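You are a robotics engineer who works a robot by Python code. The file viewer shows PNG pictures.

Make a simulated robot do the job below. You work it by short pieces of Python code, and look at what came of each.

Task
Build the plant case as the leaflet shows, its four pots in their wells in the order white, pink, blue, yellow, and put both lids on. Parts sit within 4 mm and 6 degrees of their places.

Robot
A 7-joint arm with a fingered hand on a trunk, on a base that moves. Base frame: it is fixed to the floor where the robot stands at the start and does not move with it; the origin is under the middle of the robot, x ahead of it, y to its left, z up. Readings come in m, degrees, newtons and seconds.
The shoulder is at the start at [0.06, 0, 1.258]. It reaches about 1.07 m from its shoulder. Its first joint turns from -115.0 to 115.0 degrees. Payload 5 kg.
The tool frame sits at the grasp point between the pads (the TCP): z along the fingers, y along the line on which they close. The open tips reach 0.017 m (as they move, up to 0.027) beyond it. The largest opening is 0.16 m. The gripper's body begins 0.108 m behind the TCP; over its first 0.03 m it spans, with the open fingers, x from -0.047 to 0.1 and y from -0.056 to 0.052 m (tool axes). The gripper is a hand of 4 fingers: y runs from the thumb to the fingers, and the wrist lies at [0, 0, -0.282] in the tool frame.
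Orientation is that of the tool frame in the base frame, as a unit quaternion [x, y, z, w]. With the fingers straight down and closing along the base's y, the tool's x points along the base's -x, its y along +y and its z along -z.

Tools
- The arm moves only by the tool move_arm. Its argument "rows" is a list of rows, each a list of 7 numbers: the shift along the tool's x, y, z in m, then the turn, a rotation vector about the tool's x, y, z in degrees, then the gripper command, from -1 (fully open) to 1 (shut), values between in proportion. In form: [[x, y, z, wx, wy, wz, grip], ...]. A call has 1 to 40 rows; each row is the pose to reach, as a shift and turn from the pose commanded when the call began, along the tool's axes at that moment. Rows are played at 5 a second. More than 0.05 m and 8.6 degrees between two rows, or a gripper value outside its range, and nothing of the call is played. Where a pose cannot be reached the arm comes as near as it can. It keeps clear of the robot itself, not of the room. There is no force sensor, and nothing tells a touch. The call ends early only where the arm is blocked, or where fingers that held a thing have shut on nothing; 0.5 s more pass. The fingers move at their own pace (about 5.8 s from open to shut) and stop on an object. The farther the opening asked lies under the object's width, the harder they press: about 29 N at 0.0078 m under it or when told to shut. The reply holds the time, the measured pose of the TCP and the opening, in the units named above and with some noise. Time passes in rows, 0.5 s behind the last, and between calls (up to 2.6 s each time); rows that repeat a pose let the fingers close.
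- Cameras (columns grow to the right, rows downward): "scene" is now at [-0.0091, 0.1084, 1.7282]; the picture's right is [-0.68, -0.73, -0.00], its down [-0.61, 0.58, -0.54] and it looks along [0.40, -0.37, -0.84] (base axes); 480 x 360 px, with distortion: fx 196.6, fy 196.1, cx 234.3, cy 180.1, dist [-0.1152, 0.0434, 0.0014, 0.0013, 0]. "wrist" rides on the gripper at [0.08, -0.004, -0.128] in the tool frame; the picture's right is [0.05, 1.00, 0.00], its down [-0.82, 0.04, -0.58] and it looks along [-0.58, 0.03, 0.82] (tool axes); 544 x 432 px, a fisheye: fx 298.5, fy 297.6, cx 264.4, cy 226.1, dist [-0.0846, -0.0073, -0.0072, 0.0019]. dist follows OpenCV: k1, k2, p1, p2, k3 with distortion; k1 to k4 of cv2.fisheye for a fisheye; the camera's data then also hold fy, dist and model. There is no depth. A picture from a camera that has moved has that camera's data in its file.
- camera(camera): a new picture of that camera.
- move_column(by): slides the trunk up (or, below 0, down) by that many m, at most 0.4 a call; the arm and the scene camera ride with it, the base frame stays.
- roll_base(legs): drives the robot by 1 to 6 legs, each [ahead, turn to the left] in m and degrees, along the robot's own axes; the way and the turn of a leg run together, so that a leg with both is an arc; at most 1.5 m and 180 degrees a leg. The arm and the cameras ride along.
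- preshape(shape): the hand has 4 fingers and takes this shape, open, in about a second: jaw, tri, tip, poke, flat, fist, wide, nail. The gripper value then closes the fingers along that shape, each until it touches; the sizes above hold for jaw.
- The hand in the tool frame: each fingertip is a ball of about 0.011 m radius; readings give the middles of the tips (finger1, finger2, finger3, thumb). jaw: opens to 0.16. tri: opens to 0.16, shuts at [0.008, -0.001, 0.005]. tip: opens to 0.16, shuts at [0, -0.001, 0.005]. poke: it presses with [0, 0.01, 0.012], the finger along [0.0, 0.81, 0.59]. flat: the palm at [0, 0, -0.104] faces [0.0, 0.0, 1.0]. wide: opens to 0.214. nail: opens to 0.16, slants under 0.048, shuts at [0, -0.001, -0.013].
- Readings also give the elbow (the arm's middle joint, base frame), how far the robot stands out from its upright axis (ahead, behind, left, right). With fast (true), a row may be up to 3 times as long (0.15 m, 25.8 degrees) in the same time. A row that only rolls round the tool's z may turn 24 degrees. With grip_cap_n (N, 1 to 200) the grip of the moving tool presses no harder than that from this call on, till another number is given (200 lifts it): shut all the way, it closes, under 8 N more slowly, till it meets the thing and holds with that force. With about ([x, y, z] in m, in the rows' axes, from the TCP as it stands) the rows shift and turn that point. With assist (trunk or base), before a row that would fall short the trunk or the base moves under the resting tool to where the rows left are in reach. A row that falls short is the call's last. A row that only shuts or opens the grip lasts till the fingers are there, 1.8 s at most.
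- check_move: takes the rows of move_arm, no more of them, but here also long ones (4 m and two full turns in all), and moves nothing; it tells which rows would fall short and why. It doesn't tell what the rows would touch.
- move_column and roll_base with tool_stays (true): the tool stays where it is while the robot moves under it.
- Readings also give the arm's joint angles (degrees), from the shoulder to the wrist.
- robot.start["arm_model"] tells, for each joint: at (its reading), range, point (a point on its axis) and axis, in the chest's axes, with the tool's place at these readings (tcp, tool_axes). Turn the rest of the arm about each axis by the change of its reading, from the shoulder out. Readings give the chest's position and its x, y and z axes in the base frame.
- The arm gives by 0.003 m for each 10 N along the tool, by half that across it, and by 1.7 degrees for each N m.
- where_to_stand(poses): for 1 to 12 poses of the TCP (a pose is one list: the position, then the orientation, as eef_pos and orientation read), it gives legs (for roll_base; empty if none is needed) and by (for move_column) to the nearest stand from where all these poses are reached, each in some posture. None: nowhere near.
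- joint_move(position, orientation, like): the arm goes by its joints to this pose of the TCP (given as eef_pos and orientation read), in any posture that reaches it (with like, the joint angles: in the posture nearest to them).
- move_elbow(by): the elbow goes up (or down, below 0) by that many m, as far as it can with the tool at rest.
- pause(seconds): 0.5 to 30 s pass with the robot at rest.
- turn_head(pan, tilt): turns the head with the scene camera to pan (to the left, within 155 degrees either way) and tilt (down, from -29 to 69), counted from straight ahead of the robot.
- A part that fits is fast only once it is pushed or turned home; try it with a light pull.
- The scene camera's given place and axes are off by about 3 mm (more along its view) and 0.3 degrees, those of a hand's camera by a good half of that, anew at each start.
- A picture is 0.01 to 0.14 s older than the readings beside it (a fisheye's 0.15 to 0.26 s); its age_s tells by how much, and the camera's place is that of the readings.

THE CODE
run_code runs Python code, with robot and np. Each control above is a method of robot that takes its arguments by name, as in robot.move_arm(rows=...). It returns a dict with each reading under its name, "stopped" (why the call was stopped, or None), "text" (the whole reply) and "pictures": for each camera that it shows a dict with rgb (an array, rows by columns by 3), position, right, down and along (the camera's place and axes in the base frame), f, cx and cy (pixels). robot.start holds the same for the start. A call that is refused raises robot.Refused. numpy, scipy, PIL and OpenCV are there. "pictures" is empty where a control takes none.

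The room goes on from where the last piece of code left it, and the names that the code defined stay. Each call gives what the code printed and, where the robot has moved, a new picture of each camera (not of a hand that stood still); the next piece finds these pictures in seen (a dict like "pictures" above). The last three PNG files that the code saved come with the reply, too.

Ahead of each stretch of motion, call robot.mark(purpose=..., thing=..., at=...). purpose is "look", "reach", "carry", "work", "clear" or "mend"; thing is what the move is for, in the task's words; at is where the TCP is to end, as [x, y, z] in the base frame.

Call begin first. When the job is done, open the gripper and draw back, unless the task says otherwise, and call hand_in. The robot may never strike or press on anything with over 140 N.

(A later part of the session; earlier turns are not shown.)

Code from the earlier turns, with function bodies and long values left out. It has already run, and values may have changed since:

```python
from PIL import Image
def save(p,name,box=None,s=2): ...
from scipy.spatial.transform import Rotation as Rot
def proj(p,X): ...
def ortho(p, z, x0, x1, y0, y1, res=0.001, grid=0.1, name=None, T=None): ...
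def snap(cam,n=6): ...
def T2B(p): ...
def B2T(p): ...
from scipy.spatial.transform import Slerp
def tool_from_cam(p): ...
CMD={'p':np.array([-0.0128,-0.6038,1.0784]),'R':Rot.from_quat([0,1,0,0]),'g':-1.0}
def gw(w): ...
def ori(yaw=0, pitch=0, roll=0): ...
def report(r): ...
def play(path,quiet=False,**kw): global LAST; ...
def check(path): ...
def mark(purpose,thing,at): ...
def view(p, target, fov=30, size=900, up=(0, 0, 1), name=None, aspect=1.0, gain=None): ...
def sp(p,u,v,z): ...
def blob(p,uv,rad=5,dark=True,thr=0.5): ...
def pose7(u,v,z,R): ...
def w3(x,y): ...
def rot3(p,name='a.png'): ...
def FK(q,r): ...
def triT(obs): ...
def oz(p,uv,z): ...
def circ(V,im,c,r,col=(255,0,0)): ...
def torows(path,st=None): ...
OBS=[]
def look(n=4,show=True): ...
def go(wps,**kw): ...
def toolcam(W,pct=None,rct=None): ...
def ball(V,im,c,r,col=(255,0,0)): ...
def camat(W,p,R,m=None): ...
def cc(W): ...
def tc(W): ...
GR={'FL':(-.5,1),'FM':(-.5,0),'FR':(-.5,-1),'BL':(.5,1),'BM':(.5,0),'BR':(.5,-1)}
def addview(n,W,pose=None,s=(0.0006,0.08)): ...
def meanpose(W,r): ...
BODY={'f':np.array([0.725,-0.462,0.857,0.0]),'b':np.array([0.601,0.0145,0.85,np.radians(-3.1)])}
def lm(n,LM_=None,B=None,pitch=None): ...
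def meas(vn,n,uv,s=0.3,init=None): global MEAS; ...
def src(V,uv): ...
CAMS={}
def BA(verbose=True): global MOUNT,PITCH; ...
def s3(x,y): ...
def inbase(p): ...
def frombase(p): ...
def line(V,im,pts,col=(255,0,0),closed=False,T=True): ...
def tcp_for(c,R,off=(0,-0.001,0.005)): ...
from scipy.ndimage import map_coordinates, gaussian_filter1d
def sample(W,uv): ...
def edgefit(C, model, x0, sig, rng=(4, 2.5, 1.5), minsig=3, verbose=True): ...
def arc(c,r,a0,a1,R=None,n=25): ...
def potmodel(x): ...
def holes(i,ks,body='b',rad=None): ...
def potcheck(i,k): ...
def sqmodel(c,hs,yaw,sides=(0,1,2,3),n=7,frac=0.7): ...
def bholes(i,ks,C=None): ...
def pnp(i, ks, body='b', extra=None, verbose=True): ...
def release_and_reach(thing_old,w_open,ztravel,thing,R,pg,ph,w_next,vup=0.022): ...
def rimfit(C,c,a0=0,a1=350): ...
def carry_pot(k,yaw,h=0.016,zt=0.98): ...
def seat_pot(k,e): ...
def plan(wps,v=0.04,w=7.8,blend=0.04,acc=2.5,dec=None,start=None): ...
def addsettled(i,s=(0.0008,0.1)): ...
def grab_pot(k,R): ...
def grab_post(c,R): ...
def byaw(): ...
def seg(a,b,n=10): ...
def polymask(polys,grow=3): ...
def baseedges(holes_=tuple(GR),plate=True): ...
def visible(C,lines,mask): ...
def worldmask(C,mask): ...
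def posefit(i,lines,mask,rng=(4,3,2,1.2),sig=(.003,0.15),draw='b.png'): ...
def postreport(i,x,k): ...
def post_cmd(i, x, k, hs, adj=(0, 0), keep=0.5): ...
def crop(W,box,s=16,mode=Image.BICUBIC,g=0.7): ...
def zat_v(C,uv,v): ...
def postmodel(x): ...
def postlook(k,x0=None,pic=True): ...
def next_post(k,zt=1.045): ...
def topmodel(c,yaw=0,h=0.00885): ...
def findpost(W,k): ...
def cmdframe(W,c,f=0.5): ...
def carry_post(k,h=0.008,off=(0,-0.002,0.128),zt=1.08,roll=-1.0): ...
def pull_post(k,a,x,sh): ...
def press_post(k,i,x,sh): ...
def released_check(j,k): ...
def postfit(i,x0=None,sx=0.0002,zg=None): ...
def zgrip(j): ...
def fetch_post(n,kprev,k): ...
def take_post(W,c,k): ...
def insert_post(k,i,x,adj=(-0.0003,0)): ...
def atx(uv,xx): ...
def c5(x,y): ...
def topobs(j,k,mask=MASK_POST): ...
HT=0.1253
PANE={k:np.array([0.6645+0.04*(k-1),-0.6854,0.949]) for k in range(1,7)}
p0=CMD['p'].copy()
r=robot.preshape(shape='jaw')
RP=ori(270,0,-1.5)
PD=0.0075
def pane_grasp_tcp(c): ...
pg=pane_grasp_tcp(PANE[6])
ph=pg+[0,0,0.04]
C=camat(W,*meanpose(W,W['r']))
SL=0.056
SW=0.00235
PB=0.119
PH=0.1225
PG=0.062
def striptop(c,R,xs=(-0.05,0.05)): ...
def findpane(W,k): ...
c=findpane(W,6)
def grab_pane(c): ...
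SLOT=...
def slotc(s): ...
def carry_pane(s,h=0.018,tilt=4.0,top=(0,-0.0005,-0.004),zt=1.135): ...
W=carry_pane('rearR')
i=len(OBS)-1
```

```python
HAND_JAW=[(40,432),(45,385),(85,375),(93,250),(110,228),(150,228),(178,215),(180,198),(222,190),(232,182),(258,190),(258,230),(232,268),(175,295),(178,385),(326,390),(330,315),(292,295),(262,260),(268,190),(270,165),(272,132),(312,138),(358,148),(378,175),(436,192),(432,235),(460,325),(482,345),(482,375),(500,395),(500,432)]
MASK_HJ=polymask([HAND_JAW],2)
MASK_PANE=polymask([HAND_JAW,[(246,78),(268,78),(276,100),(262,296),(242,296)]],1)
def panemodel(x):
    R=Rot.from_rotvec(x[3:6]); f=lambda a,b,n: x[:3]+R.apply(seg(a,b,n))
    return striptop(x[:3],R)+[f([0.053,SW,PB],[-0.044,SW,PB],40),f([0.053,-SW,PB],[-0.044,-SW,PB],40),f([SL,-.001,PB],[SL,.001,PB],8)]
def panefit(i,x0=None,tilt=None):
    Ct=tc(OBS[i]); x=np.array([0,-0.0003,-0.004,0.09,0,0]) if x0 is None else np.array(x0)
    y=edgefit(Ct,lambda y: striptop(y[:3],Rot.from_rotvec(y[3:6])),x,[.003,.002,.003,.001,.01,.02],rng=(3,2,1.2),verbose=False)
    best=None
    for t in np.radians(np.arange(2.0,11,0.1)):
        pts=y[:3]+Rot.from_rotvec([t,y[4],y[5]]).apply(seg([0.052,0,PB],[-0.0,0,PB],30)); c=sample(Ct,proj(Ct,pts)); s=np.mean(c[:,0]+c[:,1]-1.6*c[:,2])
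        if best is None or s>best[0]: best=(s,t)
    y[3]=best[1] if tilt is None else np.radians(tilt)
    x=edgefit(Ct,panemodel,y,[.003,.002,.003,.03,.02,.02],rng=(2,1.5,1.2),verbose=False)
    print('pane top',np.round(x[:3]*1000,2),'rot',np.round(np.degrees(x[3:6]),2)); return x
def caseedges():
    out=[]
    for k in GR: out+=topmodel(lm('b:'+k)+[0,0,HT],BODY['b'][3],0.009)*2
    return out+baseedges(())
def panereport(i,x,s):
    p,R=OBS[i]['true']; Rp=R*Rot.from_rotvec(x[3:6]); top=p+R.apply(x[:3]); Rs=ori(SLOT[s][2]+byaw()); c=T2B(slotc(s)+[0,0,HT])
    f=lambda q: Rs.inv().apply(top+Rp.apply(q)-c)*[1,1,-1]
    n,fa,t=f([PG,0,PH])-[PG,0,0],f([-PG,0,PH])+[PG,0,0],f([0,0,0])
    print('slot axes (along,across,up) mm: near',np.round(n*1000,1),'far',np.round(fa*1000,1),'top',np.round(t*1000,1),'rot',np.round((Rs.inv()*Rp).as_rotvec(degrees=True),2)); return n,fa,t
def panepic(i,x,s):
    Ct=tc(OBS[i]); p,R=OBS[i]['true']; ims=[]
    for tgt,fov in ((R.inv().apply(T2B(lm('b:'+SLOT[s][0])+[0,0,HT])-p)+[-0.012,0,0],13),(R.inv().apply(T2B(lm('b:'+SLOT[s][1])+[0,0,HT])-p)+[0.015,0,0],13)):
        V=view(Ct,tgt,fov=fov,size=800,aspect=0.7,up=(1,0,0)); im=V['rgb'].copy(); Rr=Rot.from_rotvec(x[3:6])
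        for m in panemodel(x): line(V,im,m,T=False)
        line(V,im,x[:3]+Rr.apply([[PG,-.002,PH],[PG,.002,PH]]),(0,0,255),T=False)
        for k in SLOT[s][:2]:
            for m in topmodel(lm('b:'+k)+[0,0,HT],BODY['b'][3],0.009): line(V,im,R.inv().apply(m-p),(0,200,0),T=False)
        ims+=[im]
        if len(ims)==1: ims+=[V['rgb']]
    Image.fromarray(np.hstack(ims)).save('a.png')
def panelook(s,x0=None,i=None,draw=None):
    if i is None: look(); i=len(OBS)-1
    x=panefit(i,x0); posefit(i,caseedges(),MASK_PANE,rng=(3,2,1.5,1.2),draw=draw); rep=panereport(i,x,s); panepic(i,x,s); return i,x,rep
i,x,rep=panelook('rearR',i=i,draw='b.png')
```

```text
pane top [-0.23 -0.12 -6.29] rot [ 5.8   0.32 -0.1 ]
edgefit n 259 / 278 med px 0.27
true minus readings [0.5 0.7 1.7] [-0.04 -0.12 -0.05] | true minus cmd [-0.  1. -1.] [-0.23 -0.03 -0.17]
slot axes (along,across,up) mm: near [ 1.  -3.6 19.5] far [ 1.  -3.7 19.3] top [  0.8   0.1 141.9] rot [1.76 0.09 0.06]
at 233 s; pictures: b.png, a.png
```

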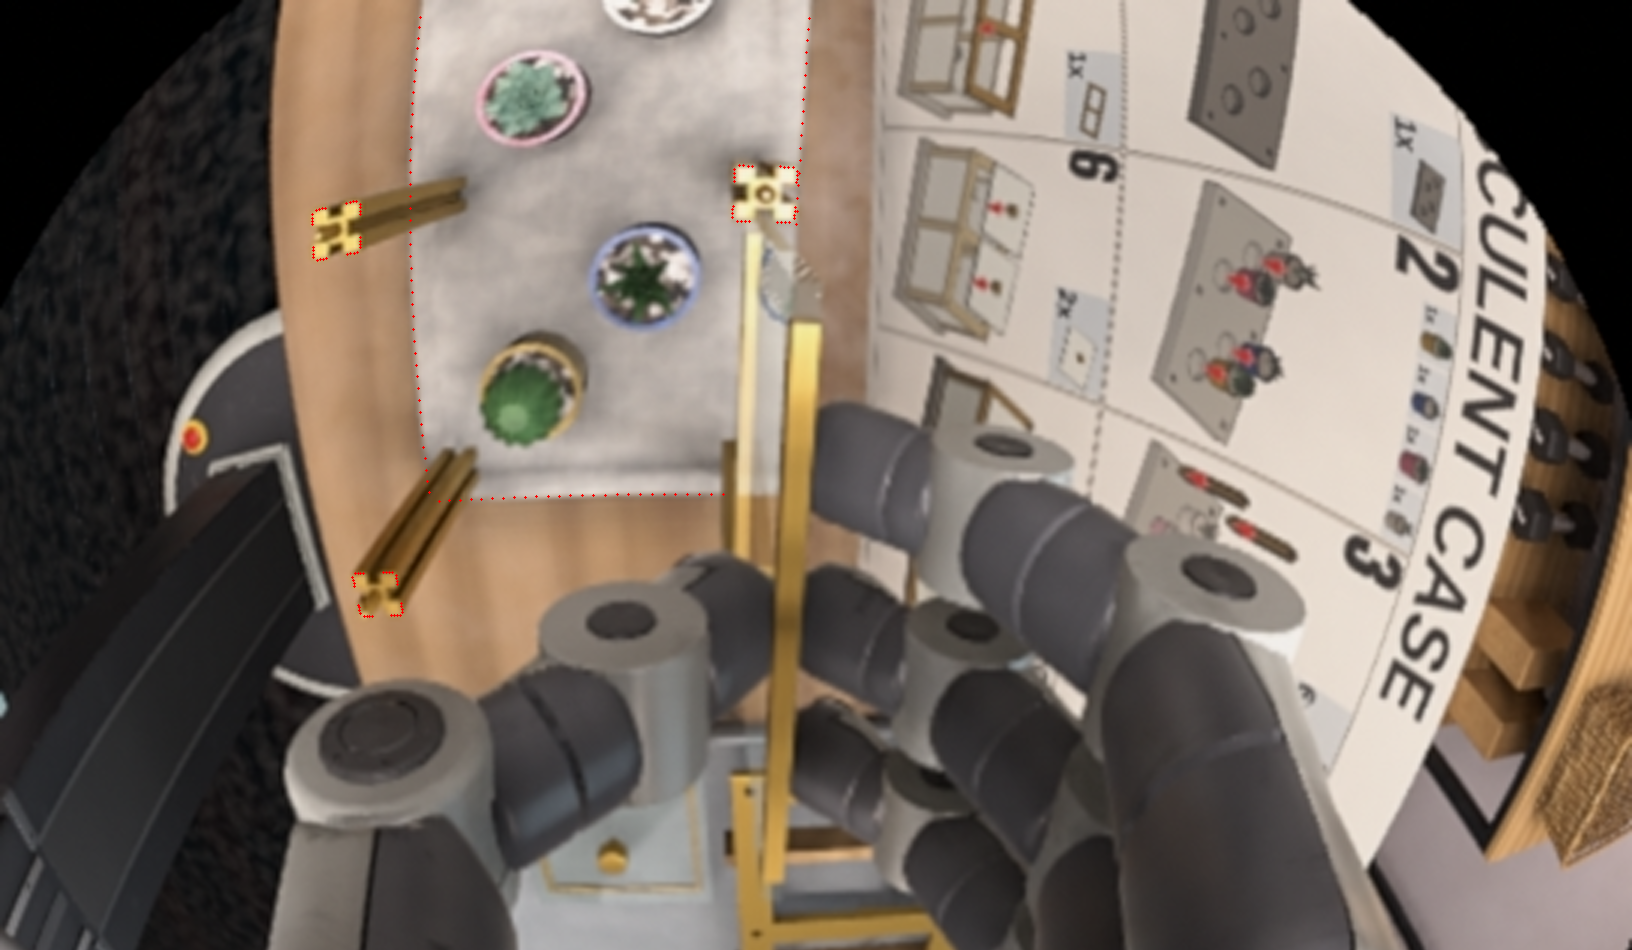

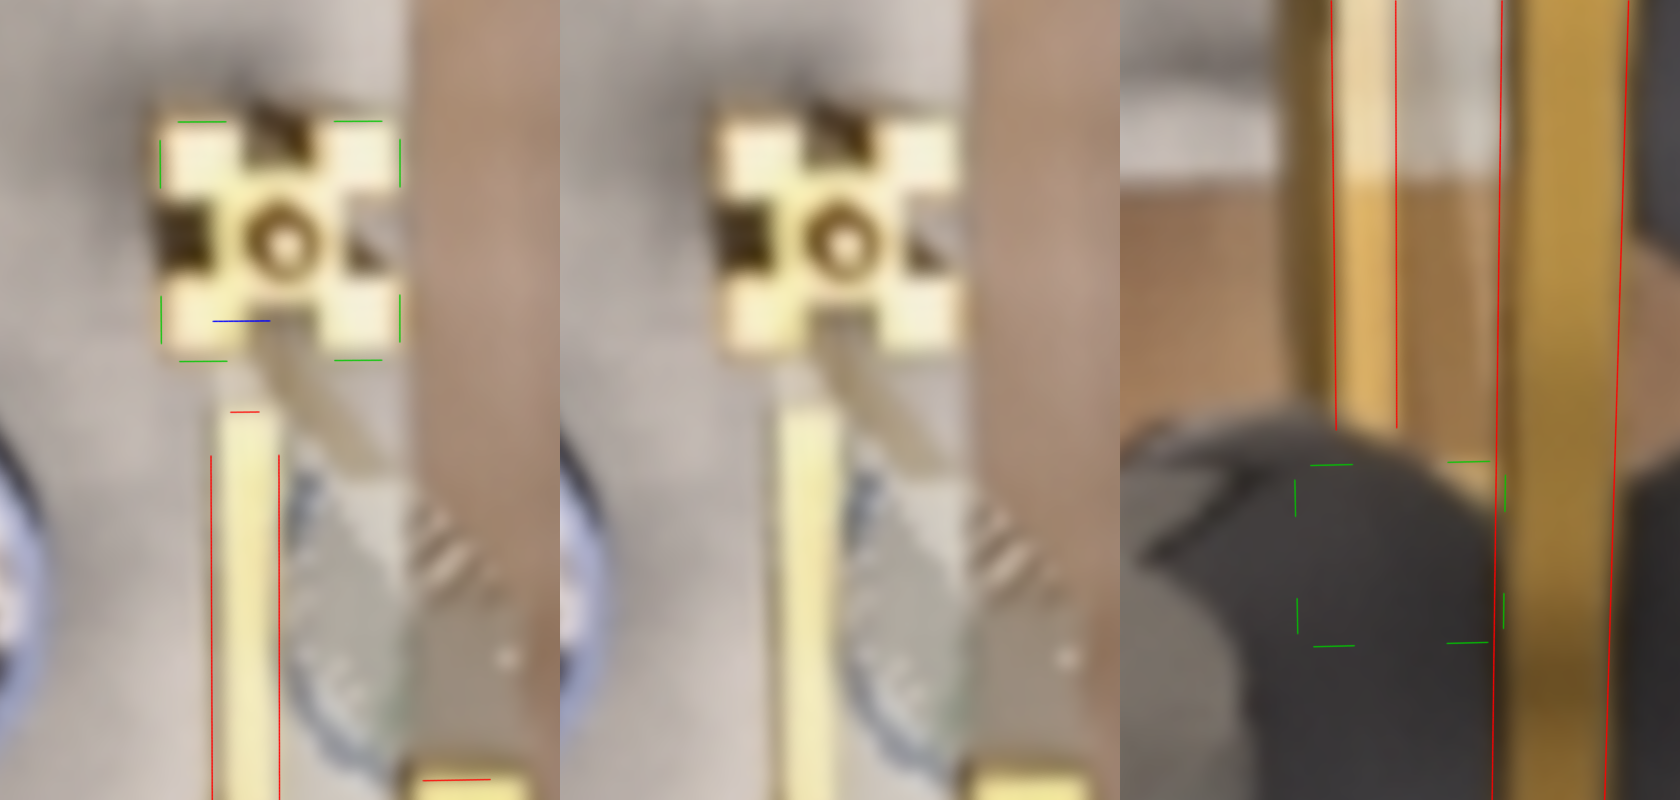

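```python
def pane_cmd(i,x,s,h,adj=(0,0)):
    W=OBS[i]; pt,Rt=W['true']; pc,Rc=W['cmd']; Rs=ori(SLOT[s][2]+byaw())
    Rx=Rot.from_rotvec(x[3:6]); Rtool=Rs*Rx.inv(); bot=x[:3]+Rx.apply([0,0,PH])
    ptool=T2B(slotc(s)+[0,0,HT+h])+Rs.apply([adj[0],adj[1],0])-Rtool.apply(bot)
    return ptool-(pt-pc),(Rt*Rc.inv()).inv()*Rtool
panefit(58,tilt=1.5)
s='rearR'; p1,R1=pane_cmd(i,x,s,0.012); p2,_=pane_cmd(i,x,s,0.0045)
go([(p1,R1,None,0.003),(p2,R1,None,0.003)],blend=0,dec=[0.6,0.25,0.05],acc=1.5)
i,x,rep=panelook(s,x)
```

```text
pane top [-1.43 -0.88 -1.38] rot [ 1.39 -2.79  0.12]
t 234.3 stopped None | eef T [ 0.6652 -0.0538  1.0951] gap 0.0000 | q [-43.2, 30.4, -12.2, 96.1, -12.0, 58.3, 20.4]
#60 minus cmd: eef [ 0.6  0.9 -1.1] [ 0.12  0.39 -0.17] FK [-0.2  0.2 -1.7] [ 0.01  0.36 -0.26] cam [-0.7  0.6 -2. ] [ 0.02  0.32 -0.28]
   tips [[0.0299, 0.0096, 0.006], [0.0002, 0.0089, 0.0064], [-0.0309, 0.0082, 0.0055], [0.0006, -0.0121, 0.0022]]
pane top [-0.2  -0.11 -6.25] rot [ 5.82  0.3  -0.12]
edgefit n 264 / 279 med px 0.30
true minus readings [0.7 1.3 0.4] [0.05 0.01 0.04] | true minus cmd [ 0.6  1.8 -1.1] [ 0.1   0.37 -0.2 ]
slot axes (along,across,up) mm: near [ 1.5 -0.3  4.6] far [ 1.5 -0.3  4. ] top [  0.8   0.6 126.8] rot [0.43 0.29 0.01]
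at 234 s; pictures: scene, wrist, a.png
```

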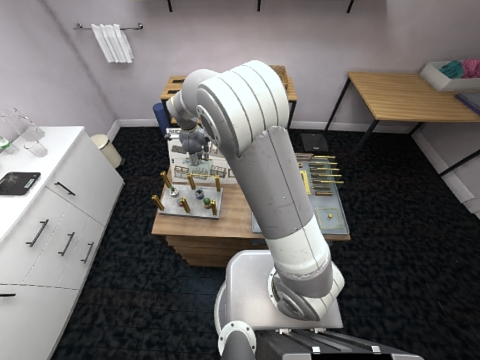

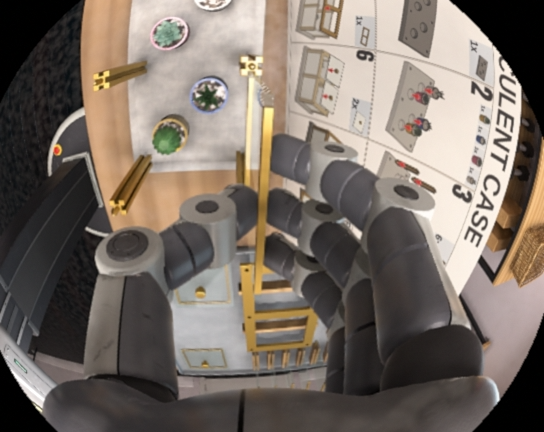

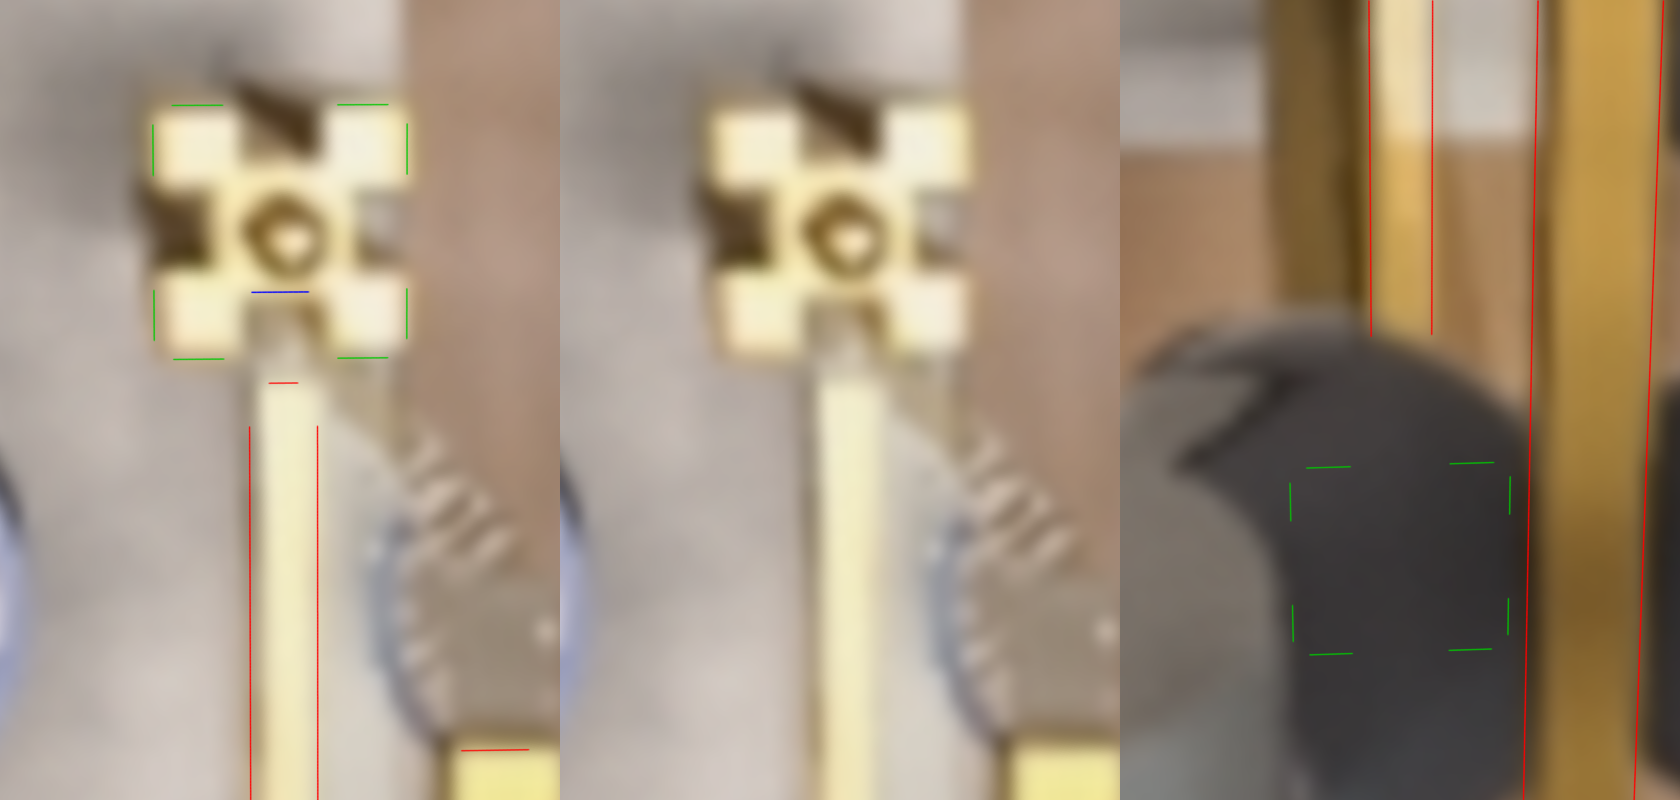

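```python
ZP=[-0.0045]
def panefit(i,x0=None,tilt=None):
    Ct=tc(OBS[i]); x=np.array([0,-0.0003,-0.004,0.1,0,0]) if x0 is None else np.array(x0); x[2]=ZP[0]; x[4]=0
    y=edgefit(Ct,lambda y: striptop(y[:3],Rot.from_rotvec(y[3:6]))[:3],x,[.003,.002,.0002,.001,.001,.02],rng=(4,2,1.2),verbose=False)
    best=None
    for t in np.radians(np.arange(2.0,11,0.1)):
        pts=y[:3]+Rot.from_rotvec([t,y[4],y[5]]).apply(seg([0.052,0,PB],[-0.0,0,PB],30)); c=sample(Ct,proj(Ct,pts)); s=np.mean(c[:,0]+c[:,1]-1.6*c[:,2])
        if best is None or s>best[0]: best=(s,t)
    y[3]=best[1] if tilt is None else np.radians(tilt)
    x=edgefit(Ct,lambda x:[m for j,m in enumerate(panemodel(x)) if j!=3],y,[.003,.002,.0002,.03,.02,.02],rng=(2.5,1.5,1.2),verbose=False)
    print('pane top',np.round(x[:3]*1000,2),'rot',np.round(np.degrees(x[3:6]),2)); return x
i,x,rep=panelook(s,x,i=i)
h=rep[0][2]
p1,R1=pane_cmd(i,x,s,max(h-0.001,0.0015),adj=(0,-0.0002)); p2,_=pane_cmd(i,x,s,-0.006,adj=(0,-0.0002))
go([(p1,R1,None,0.001),(p2,R1,None,0.002)],blend=0,dec=[0.6,0.2],acc=1.0)
i,x,rep=panelook(s,x)
```

```text
pane top [-0.53 -0.06 -4.55] rot [ 5.87  0.37 -0.13]
edgefit n 264 / 279 med px 0.30
true minus readings [0.7 1.3 0.4] [0.05 0.01 0.04] | true minus cmd [ 0.6  1.8 -1.1] [ 0.1   0.37 -0.2 ]
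slot axes (along,across,up) mm: near [ 1.3 -0.2  3. ] far [ 1.3 -0.2  2.2] top [  0.5   0.8 125.1] rot [ 0.48  0.36 -0.01]
t 235.8 stopped None | eef T [ 0.6633 -0.054   1.0872] gap 0.0000 | q [-43.8, 30.9, -12.4, 96.8, -12.2, 56.8, 21.6]
#61 minus cmd: eef [-0.2  1.3 -0.4] [-0.23  0.25 -0.14] FK [-0.6  0.6 -1.7] [-0.14  0.35 -0.18] cam [-0.8 -0.5 -1.8] [-0.08  0.28 -0.23]
   tips [[0.0299, 0.0096, 0.006], [0.0002, 0.0089, 0.0064], [-0.0309, 0.0082, 0.0055], [0.0006, -0.0121, 0.0022]]
pane top [-0.56 -0.17 -4.54] rot [5.71 0.13 0.08]
edgefit n 257 / 277 med px 0.22
true minus readings [0.9 1.4 1.3] [ 0.    0.02 -0.07] | true minus cmd [0.3 1.9 0. ] [-0.14  0.31 -0.25]
slot axes (along,across,up) mm: near [-1.   0.2 -5.4] far [-1.  -0.4 -4.4] top [  0.   -0.6 117.6] rot [-0.23 -0.47  0.28]
at 236 s; pictures: scene, wrist, a.png
```

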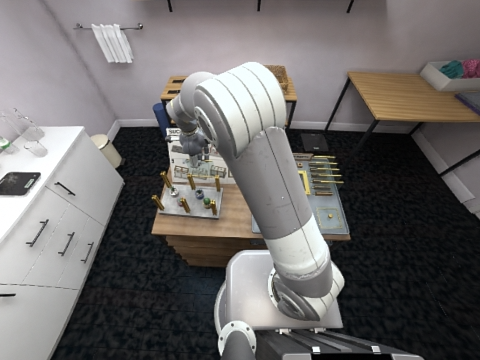

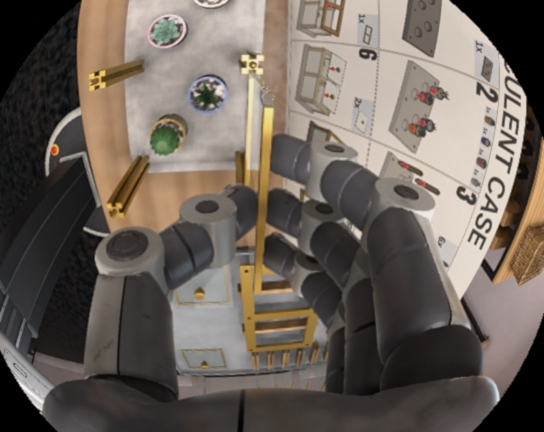

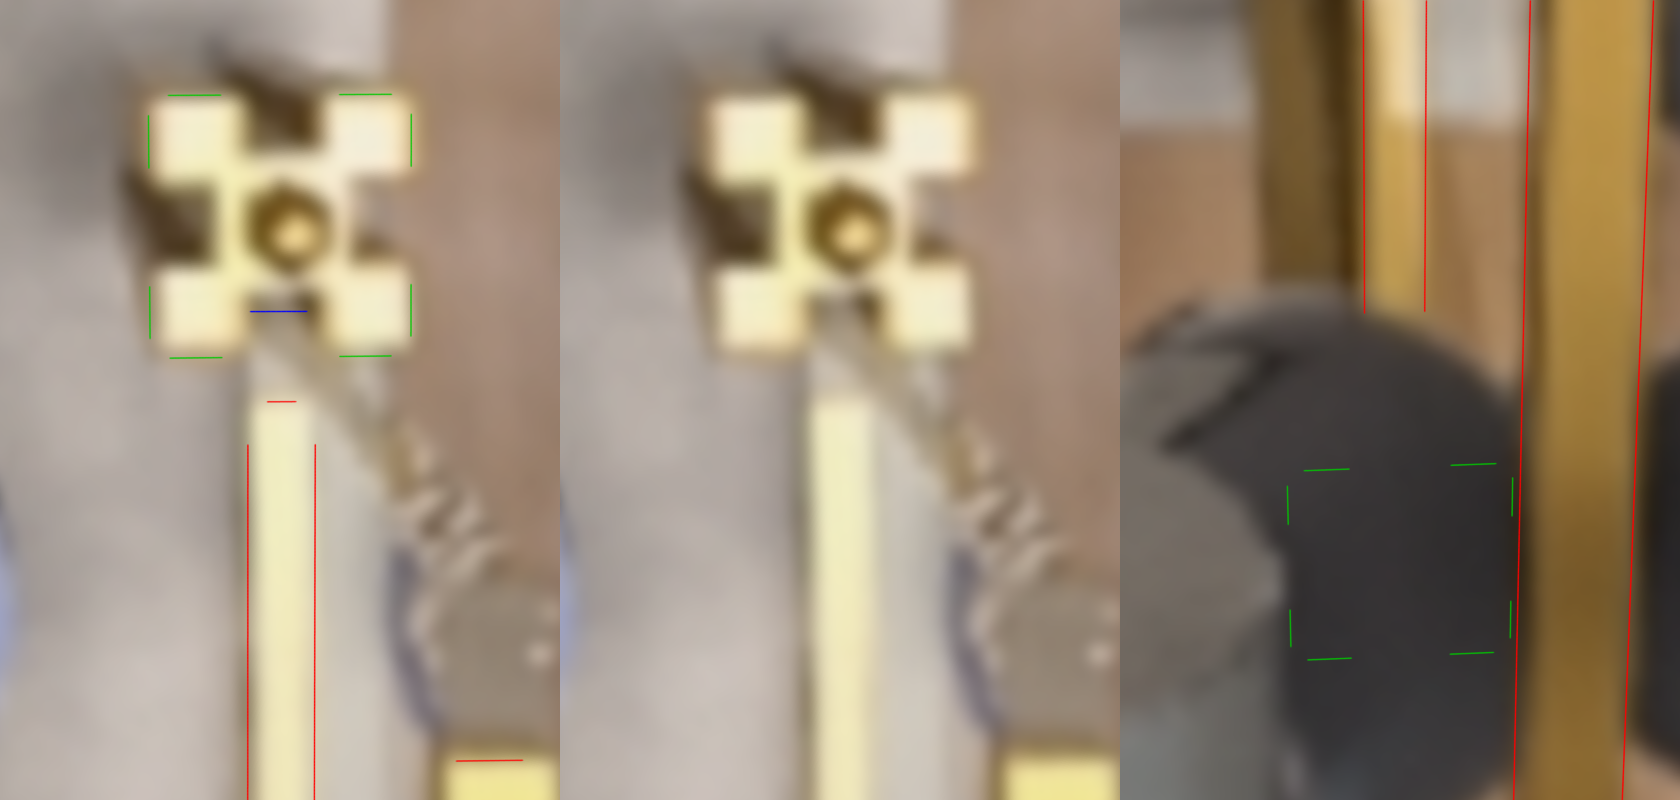

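```python
def dz_now(): 
    r=LAST; return (r['eef_pos'][2]+FK(r['joint angles'],r)[0][2])/2-CMD['p'][2]
def slide_pane(i,x,s,check_at=None):
    Rs=ori(SLOT[s][2]+byaw()); n,fa,t=panereport(i,x,s); h=(n[2]+fa[2])/2
    p0=CMD['p']-Rs.apply([(t[0]+n[0])/2,(2*t[1]+n[1]+fa[1])/4,0])*0.8
    pe=p0-[0,0,h+HT+0.004]
    mark('carry','pane',pe)
    if check_at:
        go([(p0-[0,0,check_at],None,None,0.005)],dec=[0.6],acc=1.5); assert dz_now()<0.003,dz_now()
    go([(pe+[0,0,0.014],None,None,0.013),(pe,None,None,0.004)],blend=0,dec=[0.6,0.2])
    W=look(); return len(OBS)-1
i=slide_pane(i,x,s,0.012); W=OBS[i]; save(W,'b.png',None,3)
i,x,rep=panelook(s,x,i=i)
```

```text
slot axes (along,across,up) mm: near [-1.   0.2 -5.4] far [-1.  -0.4 -4.4] top [  0.   -0.6 117.6] rot [-0.23 -0.47  0.28]
t 237.1 stopped None | eef T [ 0.6641 -0.0532  1.074 ] gap 0.0000 | q [-43.7, 31.9, -12.3, 97.2, -11.6, 54.7, 22.3]
t 240.0 stopped None | eef T [ 0.6635 -0.0558  0.9672] gap 0.0002 | q [-43.2, 41.8, -11.6, 99.4, -4.8, 40.4, 25.2]
#62 minus cmd: eef [-0.3 -0.9  4. ] [ 0.03 -0.37 -0.28] FK [-1.2 -0.   2.7] [ 0.01 -0.27 -0.24] cam [-1.1 -0.1  4.5] [ 0.13 -0.37 -0.39]
   tips [[0.0302, 0.0088, 0.0055], [0.0002, 0.0089, 0.0064], [-0.0309, 0.0082, 0.0055], [-0.0004, -0.0113, 0.0025]]
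pane top [-0.74  0.26 -4.48] rot [ 6.69  0.18 -0.22]
edgefit n 253 / 296 med px 0.20
true minus readings [ 1.3  0.4 -0.4] [ 0.18  0.14 -0.23] | true minus cmd [0.5 0.  3.4] [ 0.23 -0.2  -0.54]
slot axes (along,across,up) mm: near [  -1.7    0.1 -126. ] far [  -1.7   -0.5 -125.9] top [-1.6  0.3 -3.5] rot [ 0.25 -0.02  0.27]
at 240 s; pictures: scene, wrist, b.png, a.png
```

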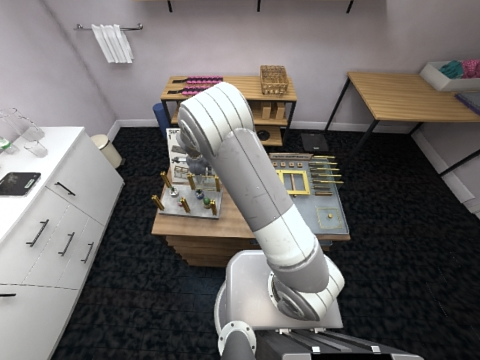

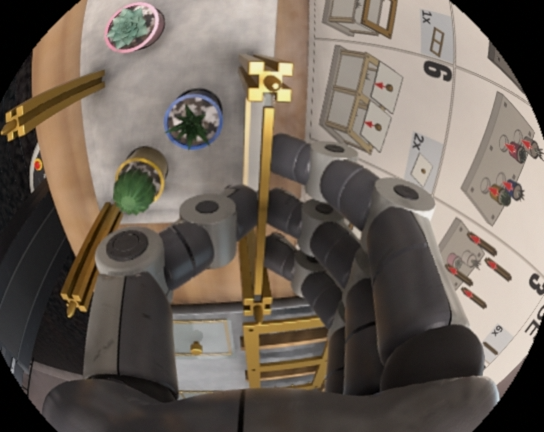

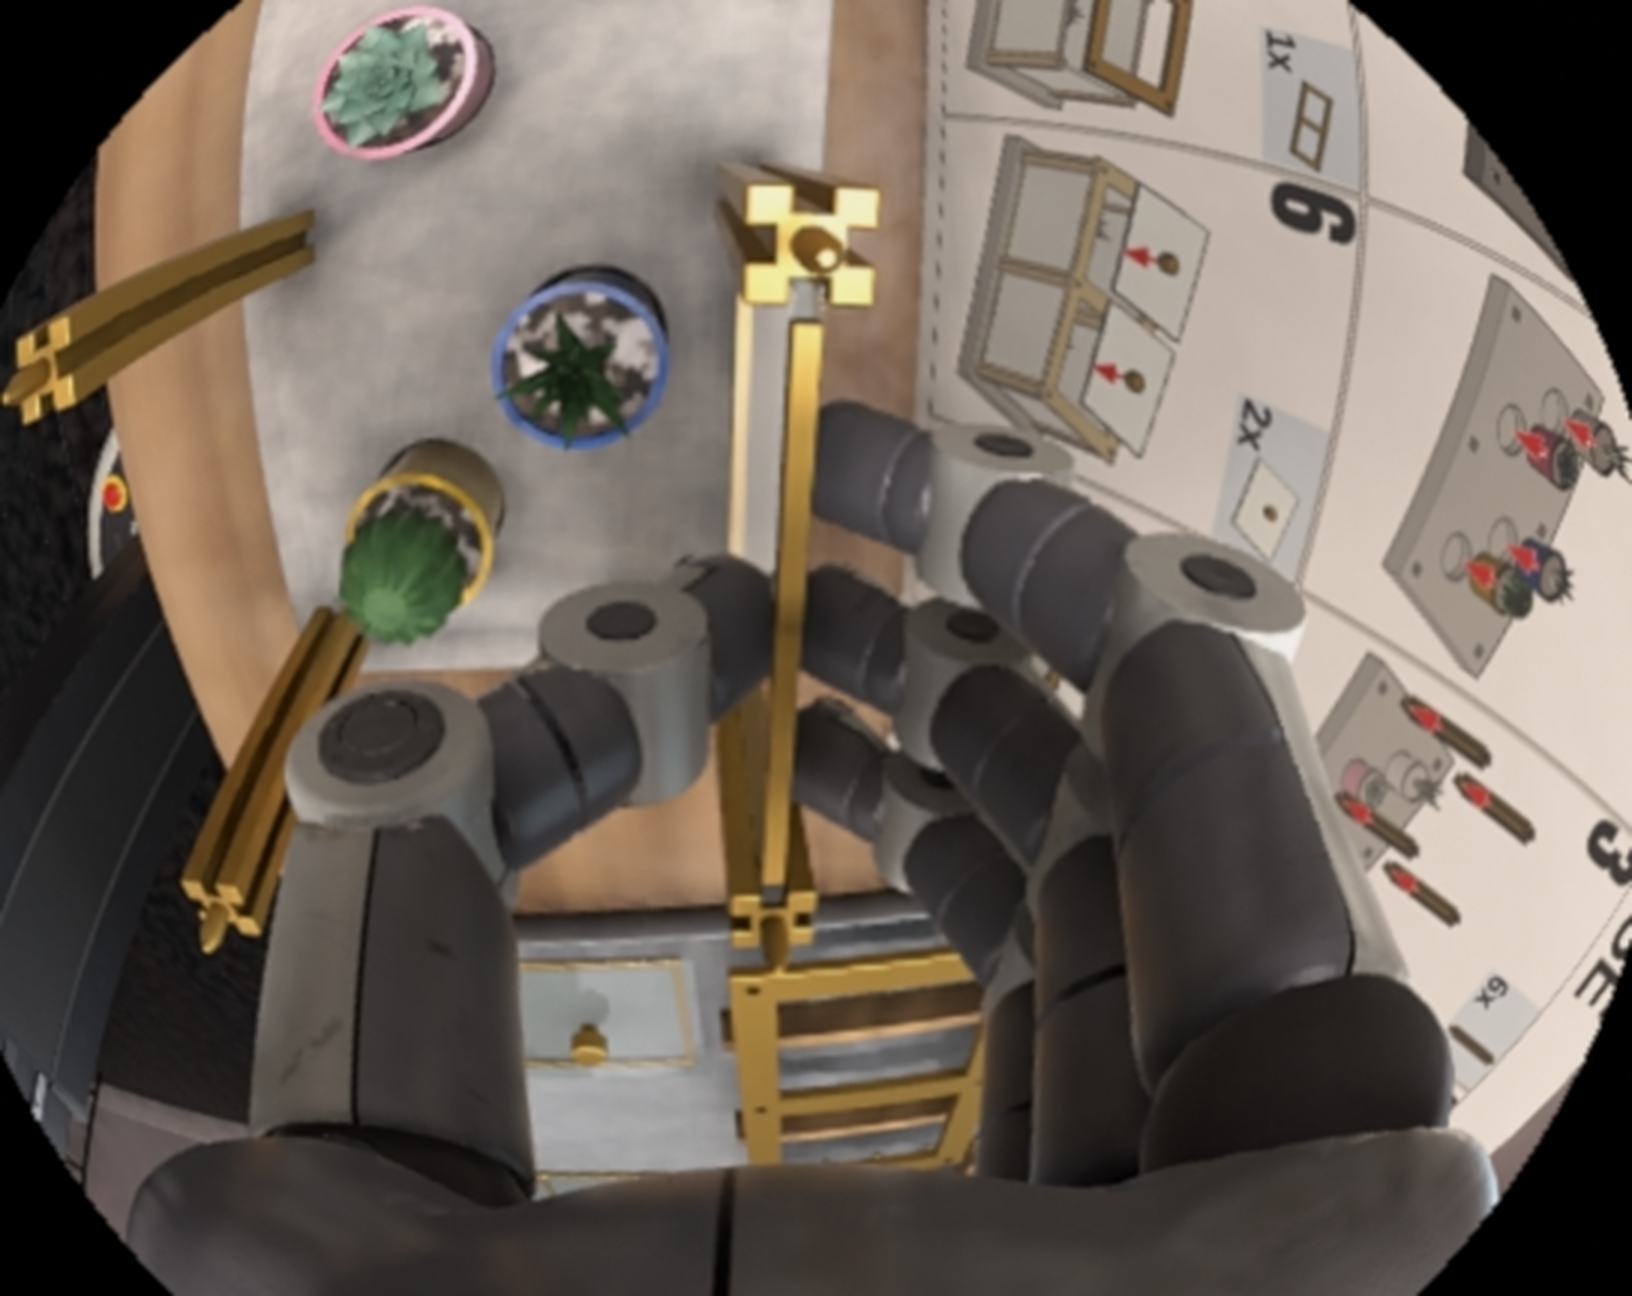

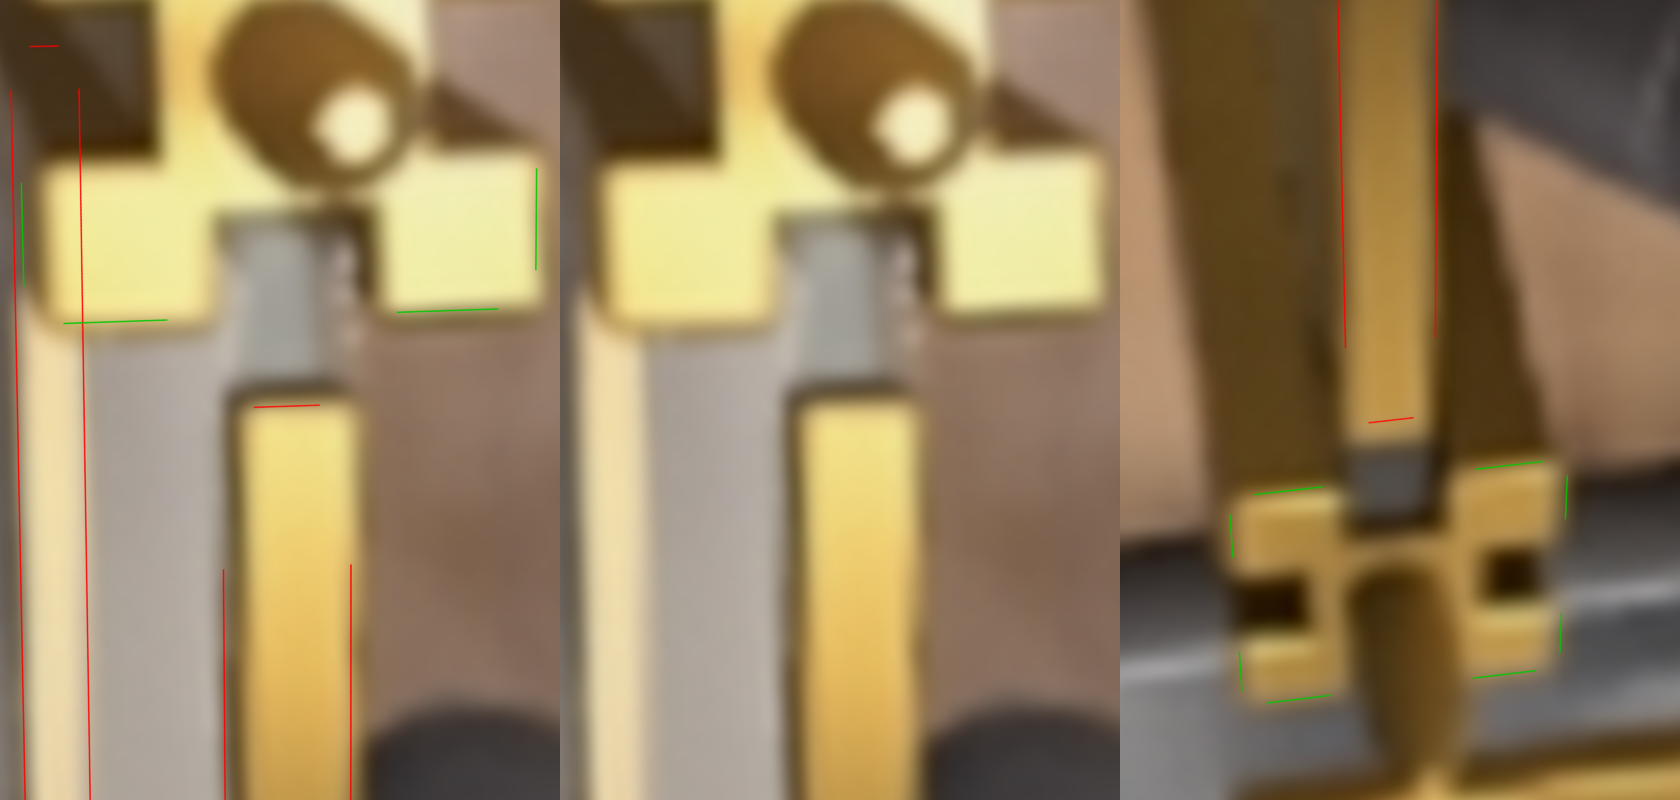

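```python
PH=0.124; PB=0.1205; ZP[0]=-0.0061
def topz(i,s):
    # height of the pane's top under the post tops, from the far end of its strip
    C=CAMS[i]; Rs=ori(SLOT[s][2]+byaw()); c=T2B(slotc(s)+[0,0,HT])
    Ct=tc(OBS[i]); t=np.arange(-0.045,-0.066,-0.0001); col=sample(Ct,proj(Ct,np.c_[t,0*t,0*t-0.0061])); yel=gaussian_filter1d(col[:,0]+col[:,1]-2*col[:,2],4,order=1)
    m=t>-0.0625; xe=t[m][np.argmin(yel[m])]
    print('far strip end at tool x (z fixed) %.1f'%(xe*1000),'hand z %.4f'%OBS[i]['true'][0][2]); return xe
def pull_pane(a,s):
    pe=CMD['p'].copy(); pe[2]=meanpose(OBS[a],OBS[a]['r'])[0][2]+0.006
    mark('work','pane',pe)
    go([(pe,None,None,0.004)],dec=[0.6,0.2],acc=1.5,grip_cap_n=5)
    look(); i=len(OBS)-1; posefit(i,caseedges(),MASK_PANE,rng=(3,2,1.5,1.2),draw=None)
    topz(a,s); topz(i,s)
    Image.fromarray(np.hstack([crop(OBS[j],(235,270,285,330),13,g=0.9) for j in (a,i)])).save('a.png'); return i
a=i; i=pull_pane(a,s)
```

```text
t 241.3 stopped None | eef T [ 0.6642 -0.0529  0.973 ] gap 0.0000 | q [-43.5, 41.3, -11.8, 99.1, -5.4, 41.6, 25.1]
#63 minus cmd: eef [0.4 1.9 0.1] [-0.18 -0.08 -0.23] FK [-0.1  0.1 -0.3] [-0.24 -0.14 -0.14] cam [-1.4 -0.  -1.2] [-0.12 -0.17 -0.25]
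   tips [[0.0305, 0.0109, 0.0055], [-0.0002, 0.0103, 0.0059], [-0.03, 0.0105, 0.0061], [-0.0002, -0.013, 0.0039]]
edgefit n 246 / 286 med px 0.20
true minus readings [ 1.4  1.5 -0.8] [-0.01  0.13 -0.02] | true minus cmd [ 1.   2.2 -1.3] [-0.2   0.   -0.23]
far strip end at tool x (z fixed) -56.4 hand z 0.9666
far strip end at tool x (z fixed) -55.4 hand z 0.9717
at 241 s; pictures: scene, wrist, a.png
```

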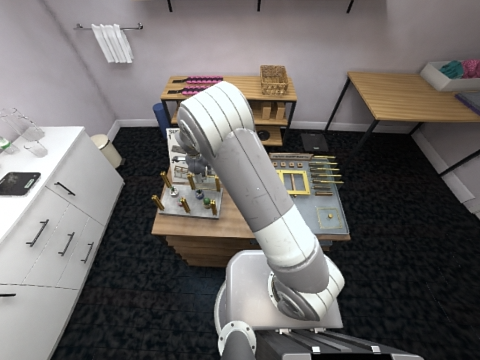

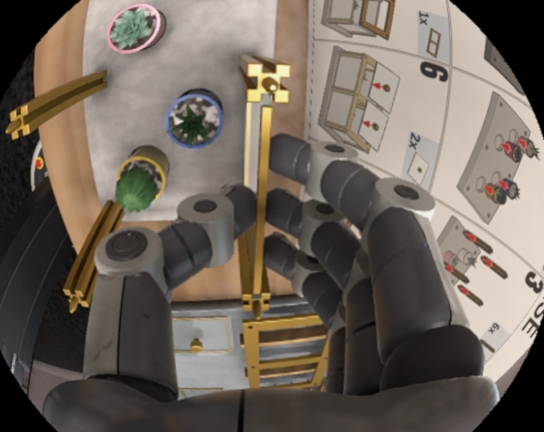

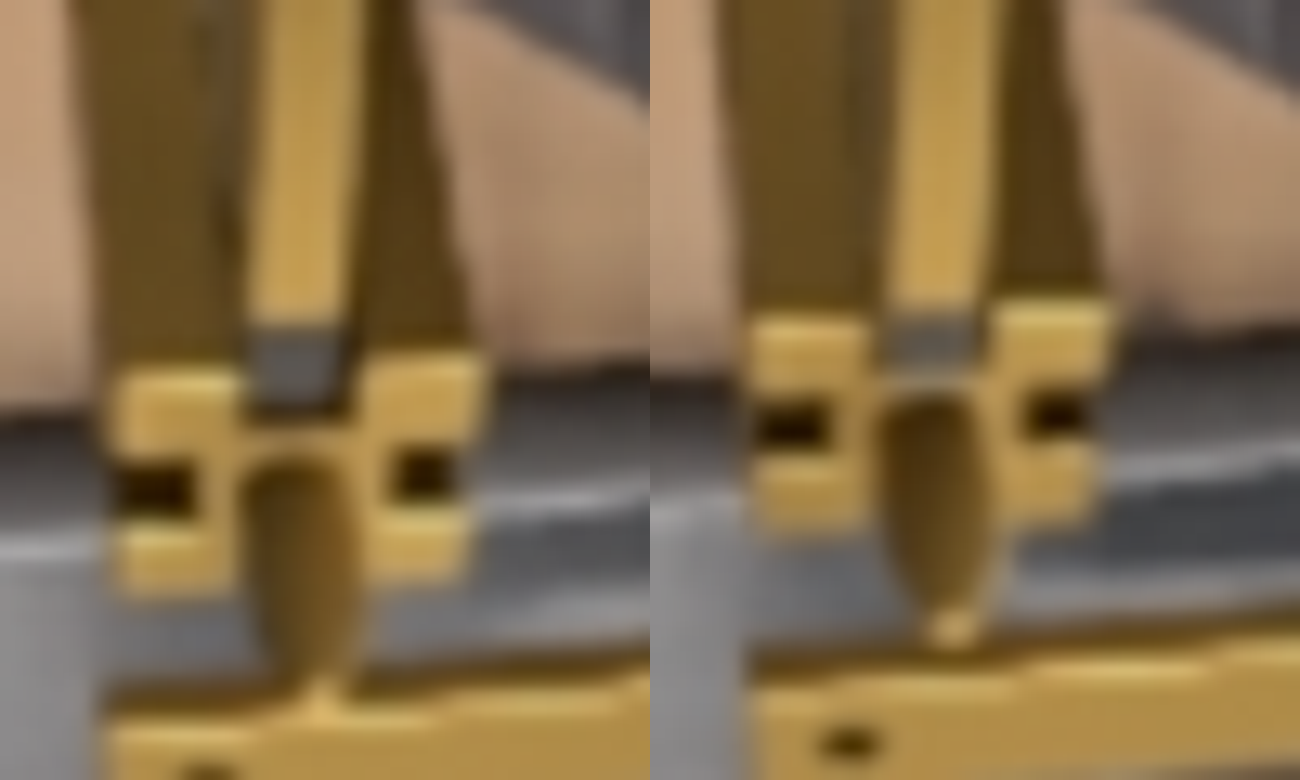

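```python
pe=CMD['p'].copy(); pe[2]=0.967-0.010
mark('work','pane',pe)
go([(pe,None,None,0.003)],dec=[0.6,0.2],acc=1.5,grip_cap_n=200)
look(); a=len(OBS)-1; posefit(a,caseedges(),MASK_PANE,rng=(3,2,1.5,1.2),draw=None)
i=pull_pane(a,s)
```

```text
t 242.9 stopped None | eef T [ 0.6634 -0.0519  0.9664] gap 0.0010 | q [-43.2, 41.9, -11.5, 99.2, -4.8, 40.2, 25.4]
#64 minus cmd: eef [-0.4  2.9  9.4] [ 0.14 -0.6  -0.21] FK [ 0.3  1.7 10.8] [ 0.21 -0.51 -0.22] cam [-0.6  1.6  9.6] [ 0.22 -0.46 -0.29]
   tips [[0.0296, 0.0094, 0.0052], [-0.0002, 0.009, 0.0066], [-0.0304, 0.0089, 0.0048], [0.0, -0.0113, 0.0024]]
edgefit n 266 / 303 med px 0.22
true minus readings [ 1.5  0.  -0.6] [ 0.1   0.09 -0.06] | true minus cmd [1.3 2.1 9.3] [ 0.29 -0.44 -0.3 ]
t 244.5 stopped None | eef T [ 0.6639 -0.0541  0.9719] gap 0.0001 | q [-43.4, 41.3, -11.7, 99.2, -5.3, 41.4, 25.2]
#65 minus cmd: eef [ 0.   0.8 -1. ] [-0.19 -0.07 -0.13] FK [-1.   1.4 -1. ] [-0.14 -0.14 -0.25] cam [-2.7  1.3  0.4] [-0.24 -0.11 -0.31]
   tips [[0.0295, 0.0097, 0.0075], [-0.0003, 0.0095, 0.0064], [-0.0299, 0.0098, 0.0069], [0.0003, -0.0131, 0.0037]]
edgefit n 242 / 277 med px 0.21
true minus readings [ 1.8  1.  -2. ] [0.05 0.05 0.01] | true minus cmd [ 0.5  2.2 -2.6] [-0.14 -0.06 -0.22]
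far strip end at tool x (z fixed) -57.4 hand z 0.9663
far strip end at tool x (z fixed) -55.2 hand z 0.9704
at 245 s; pictures: scene, wrist, a.png
```

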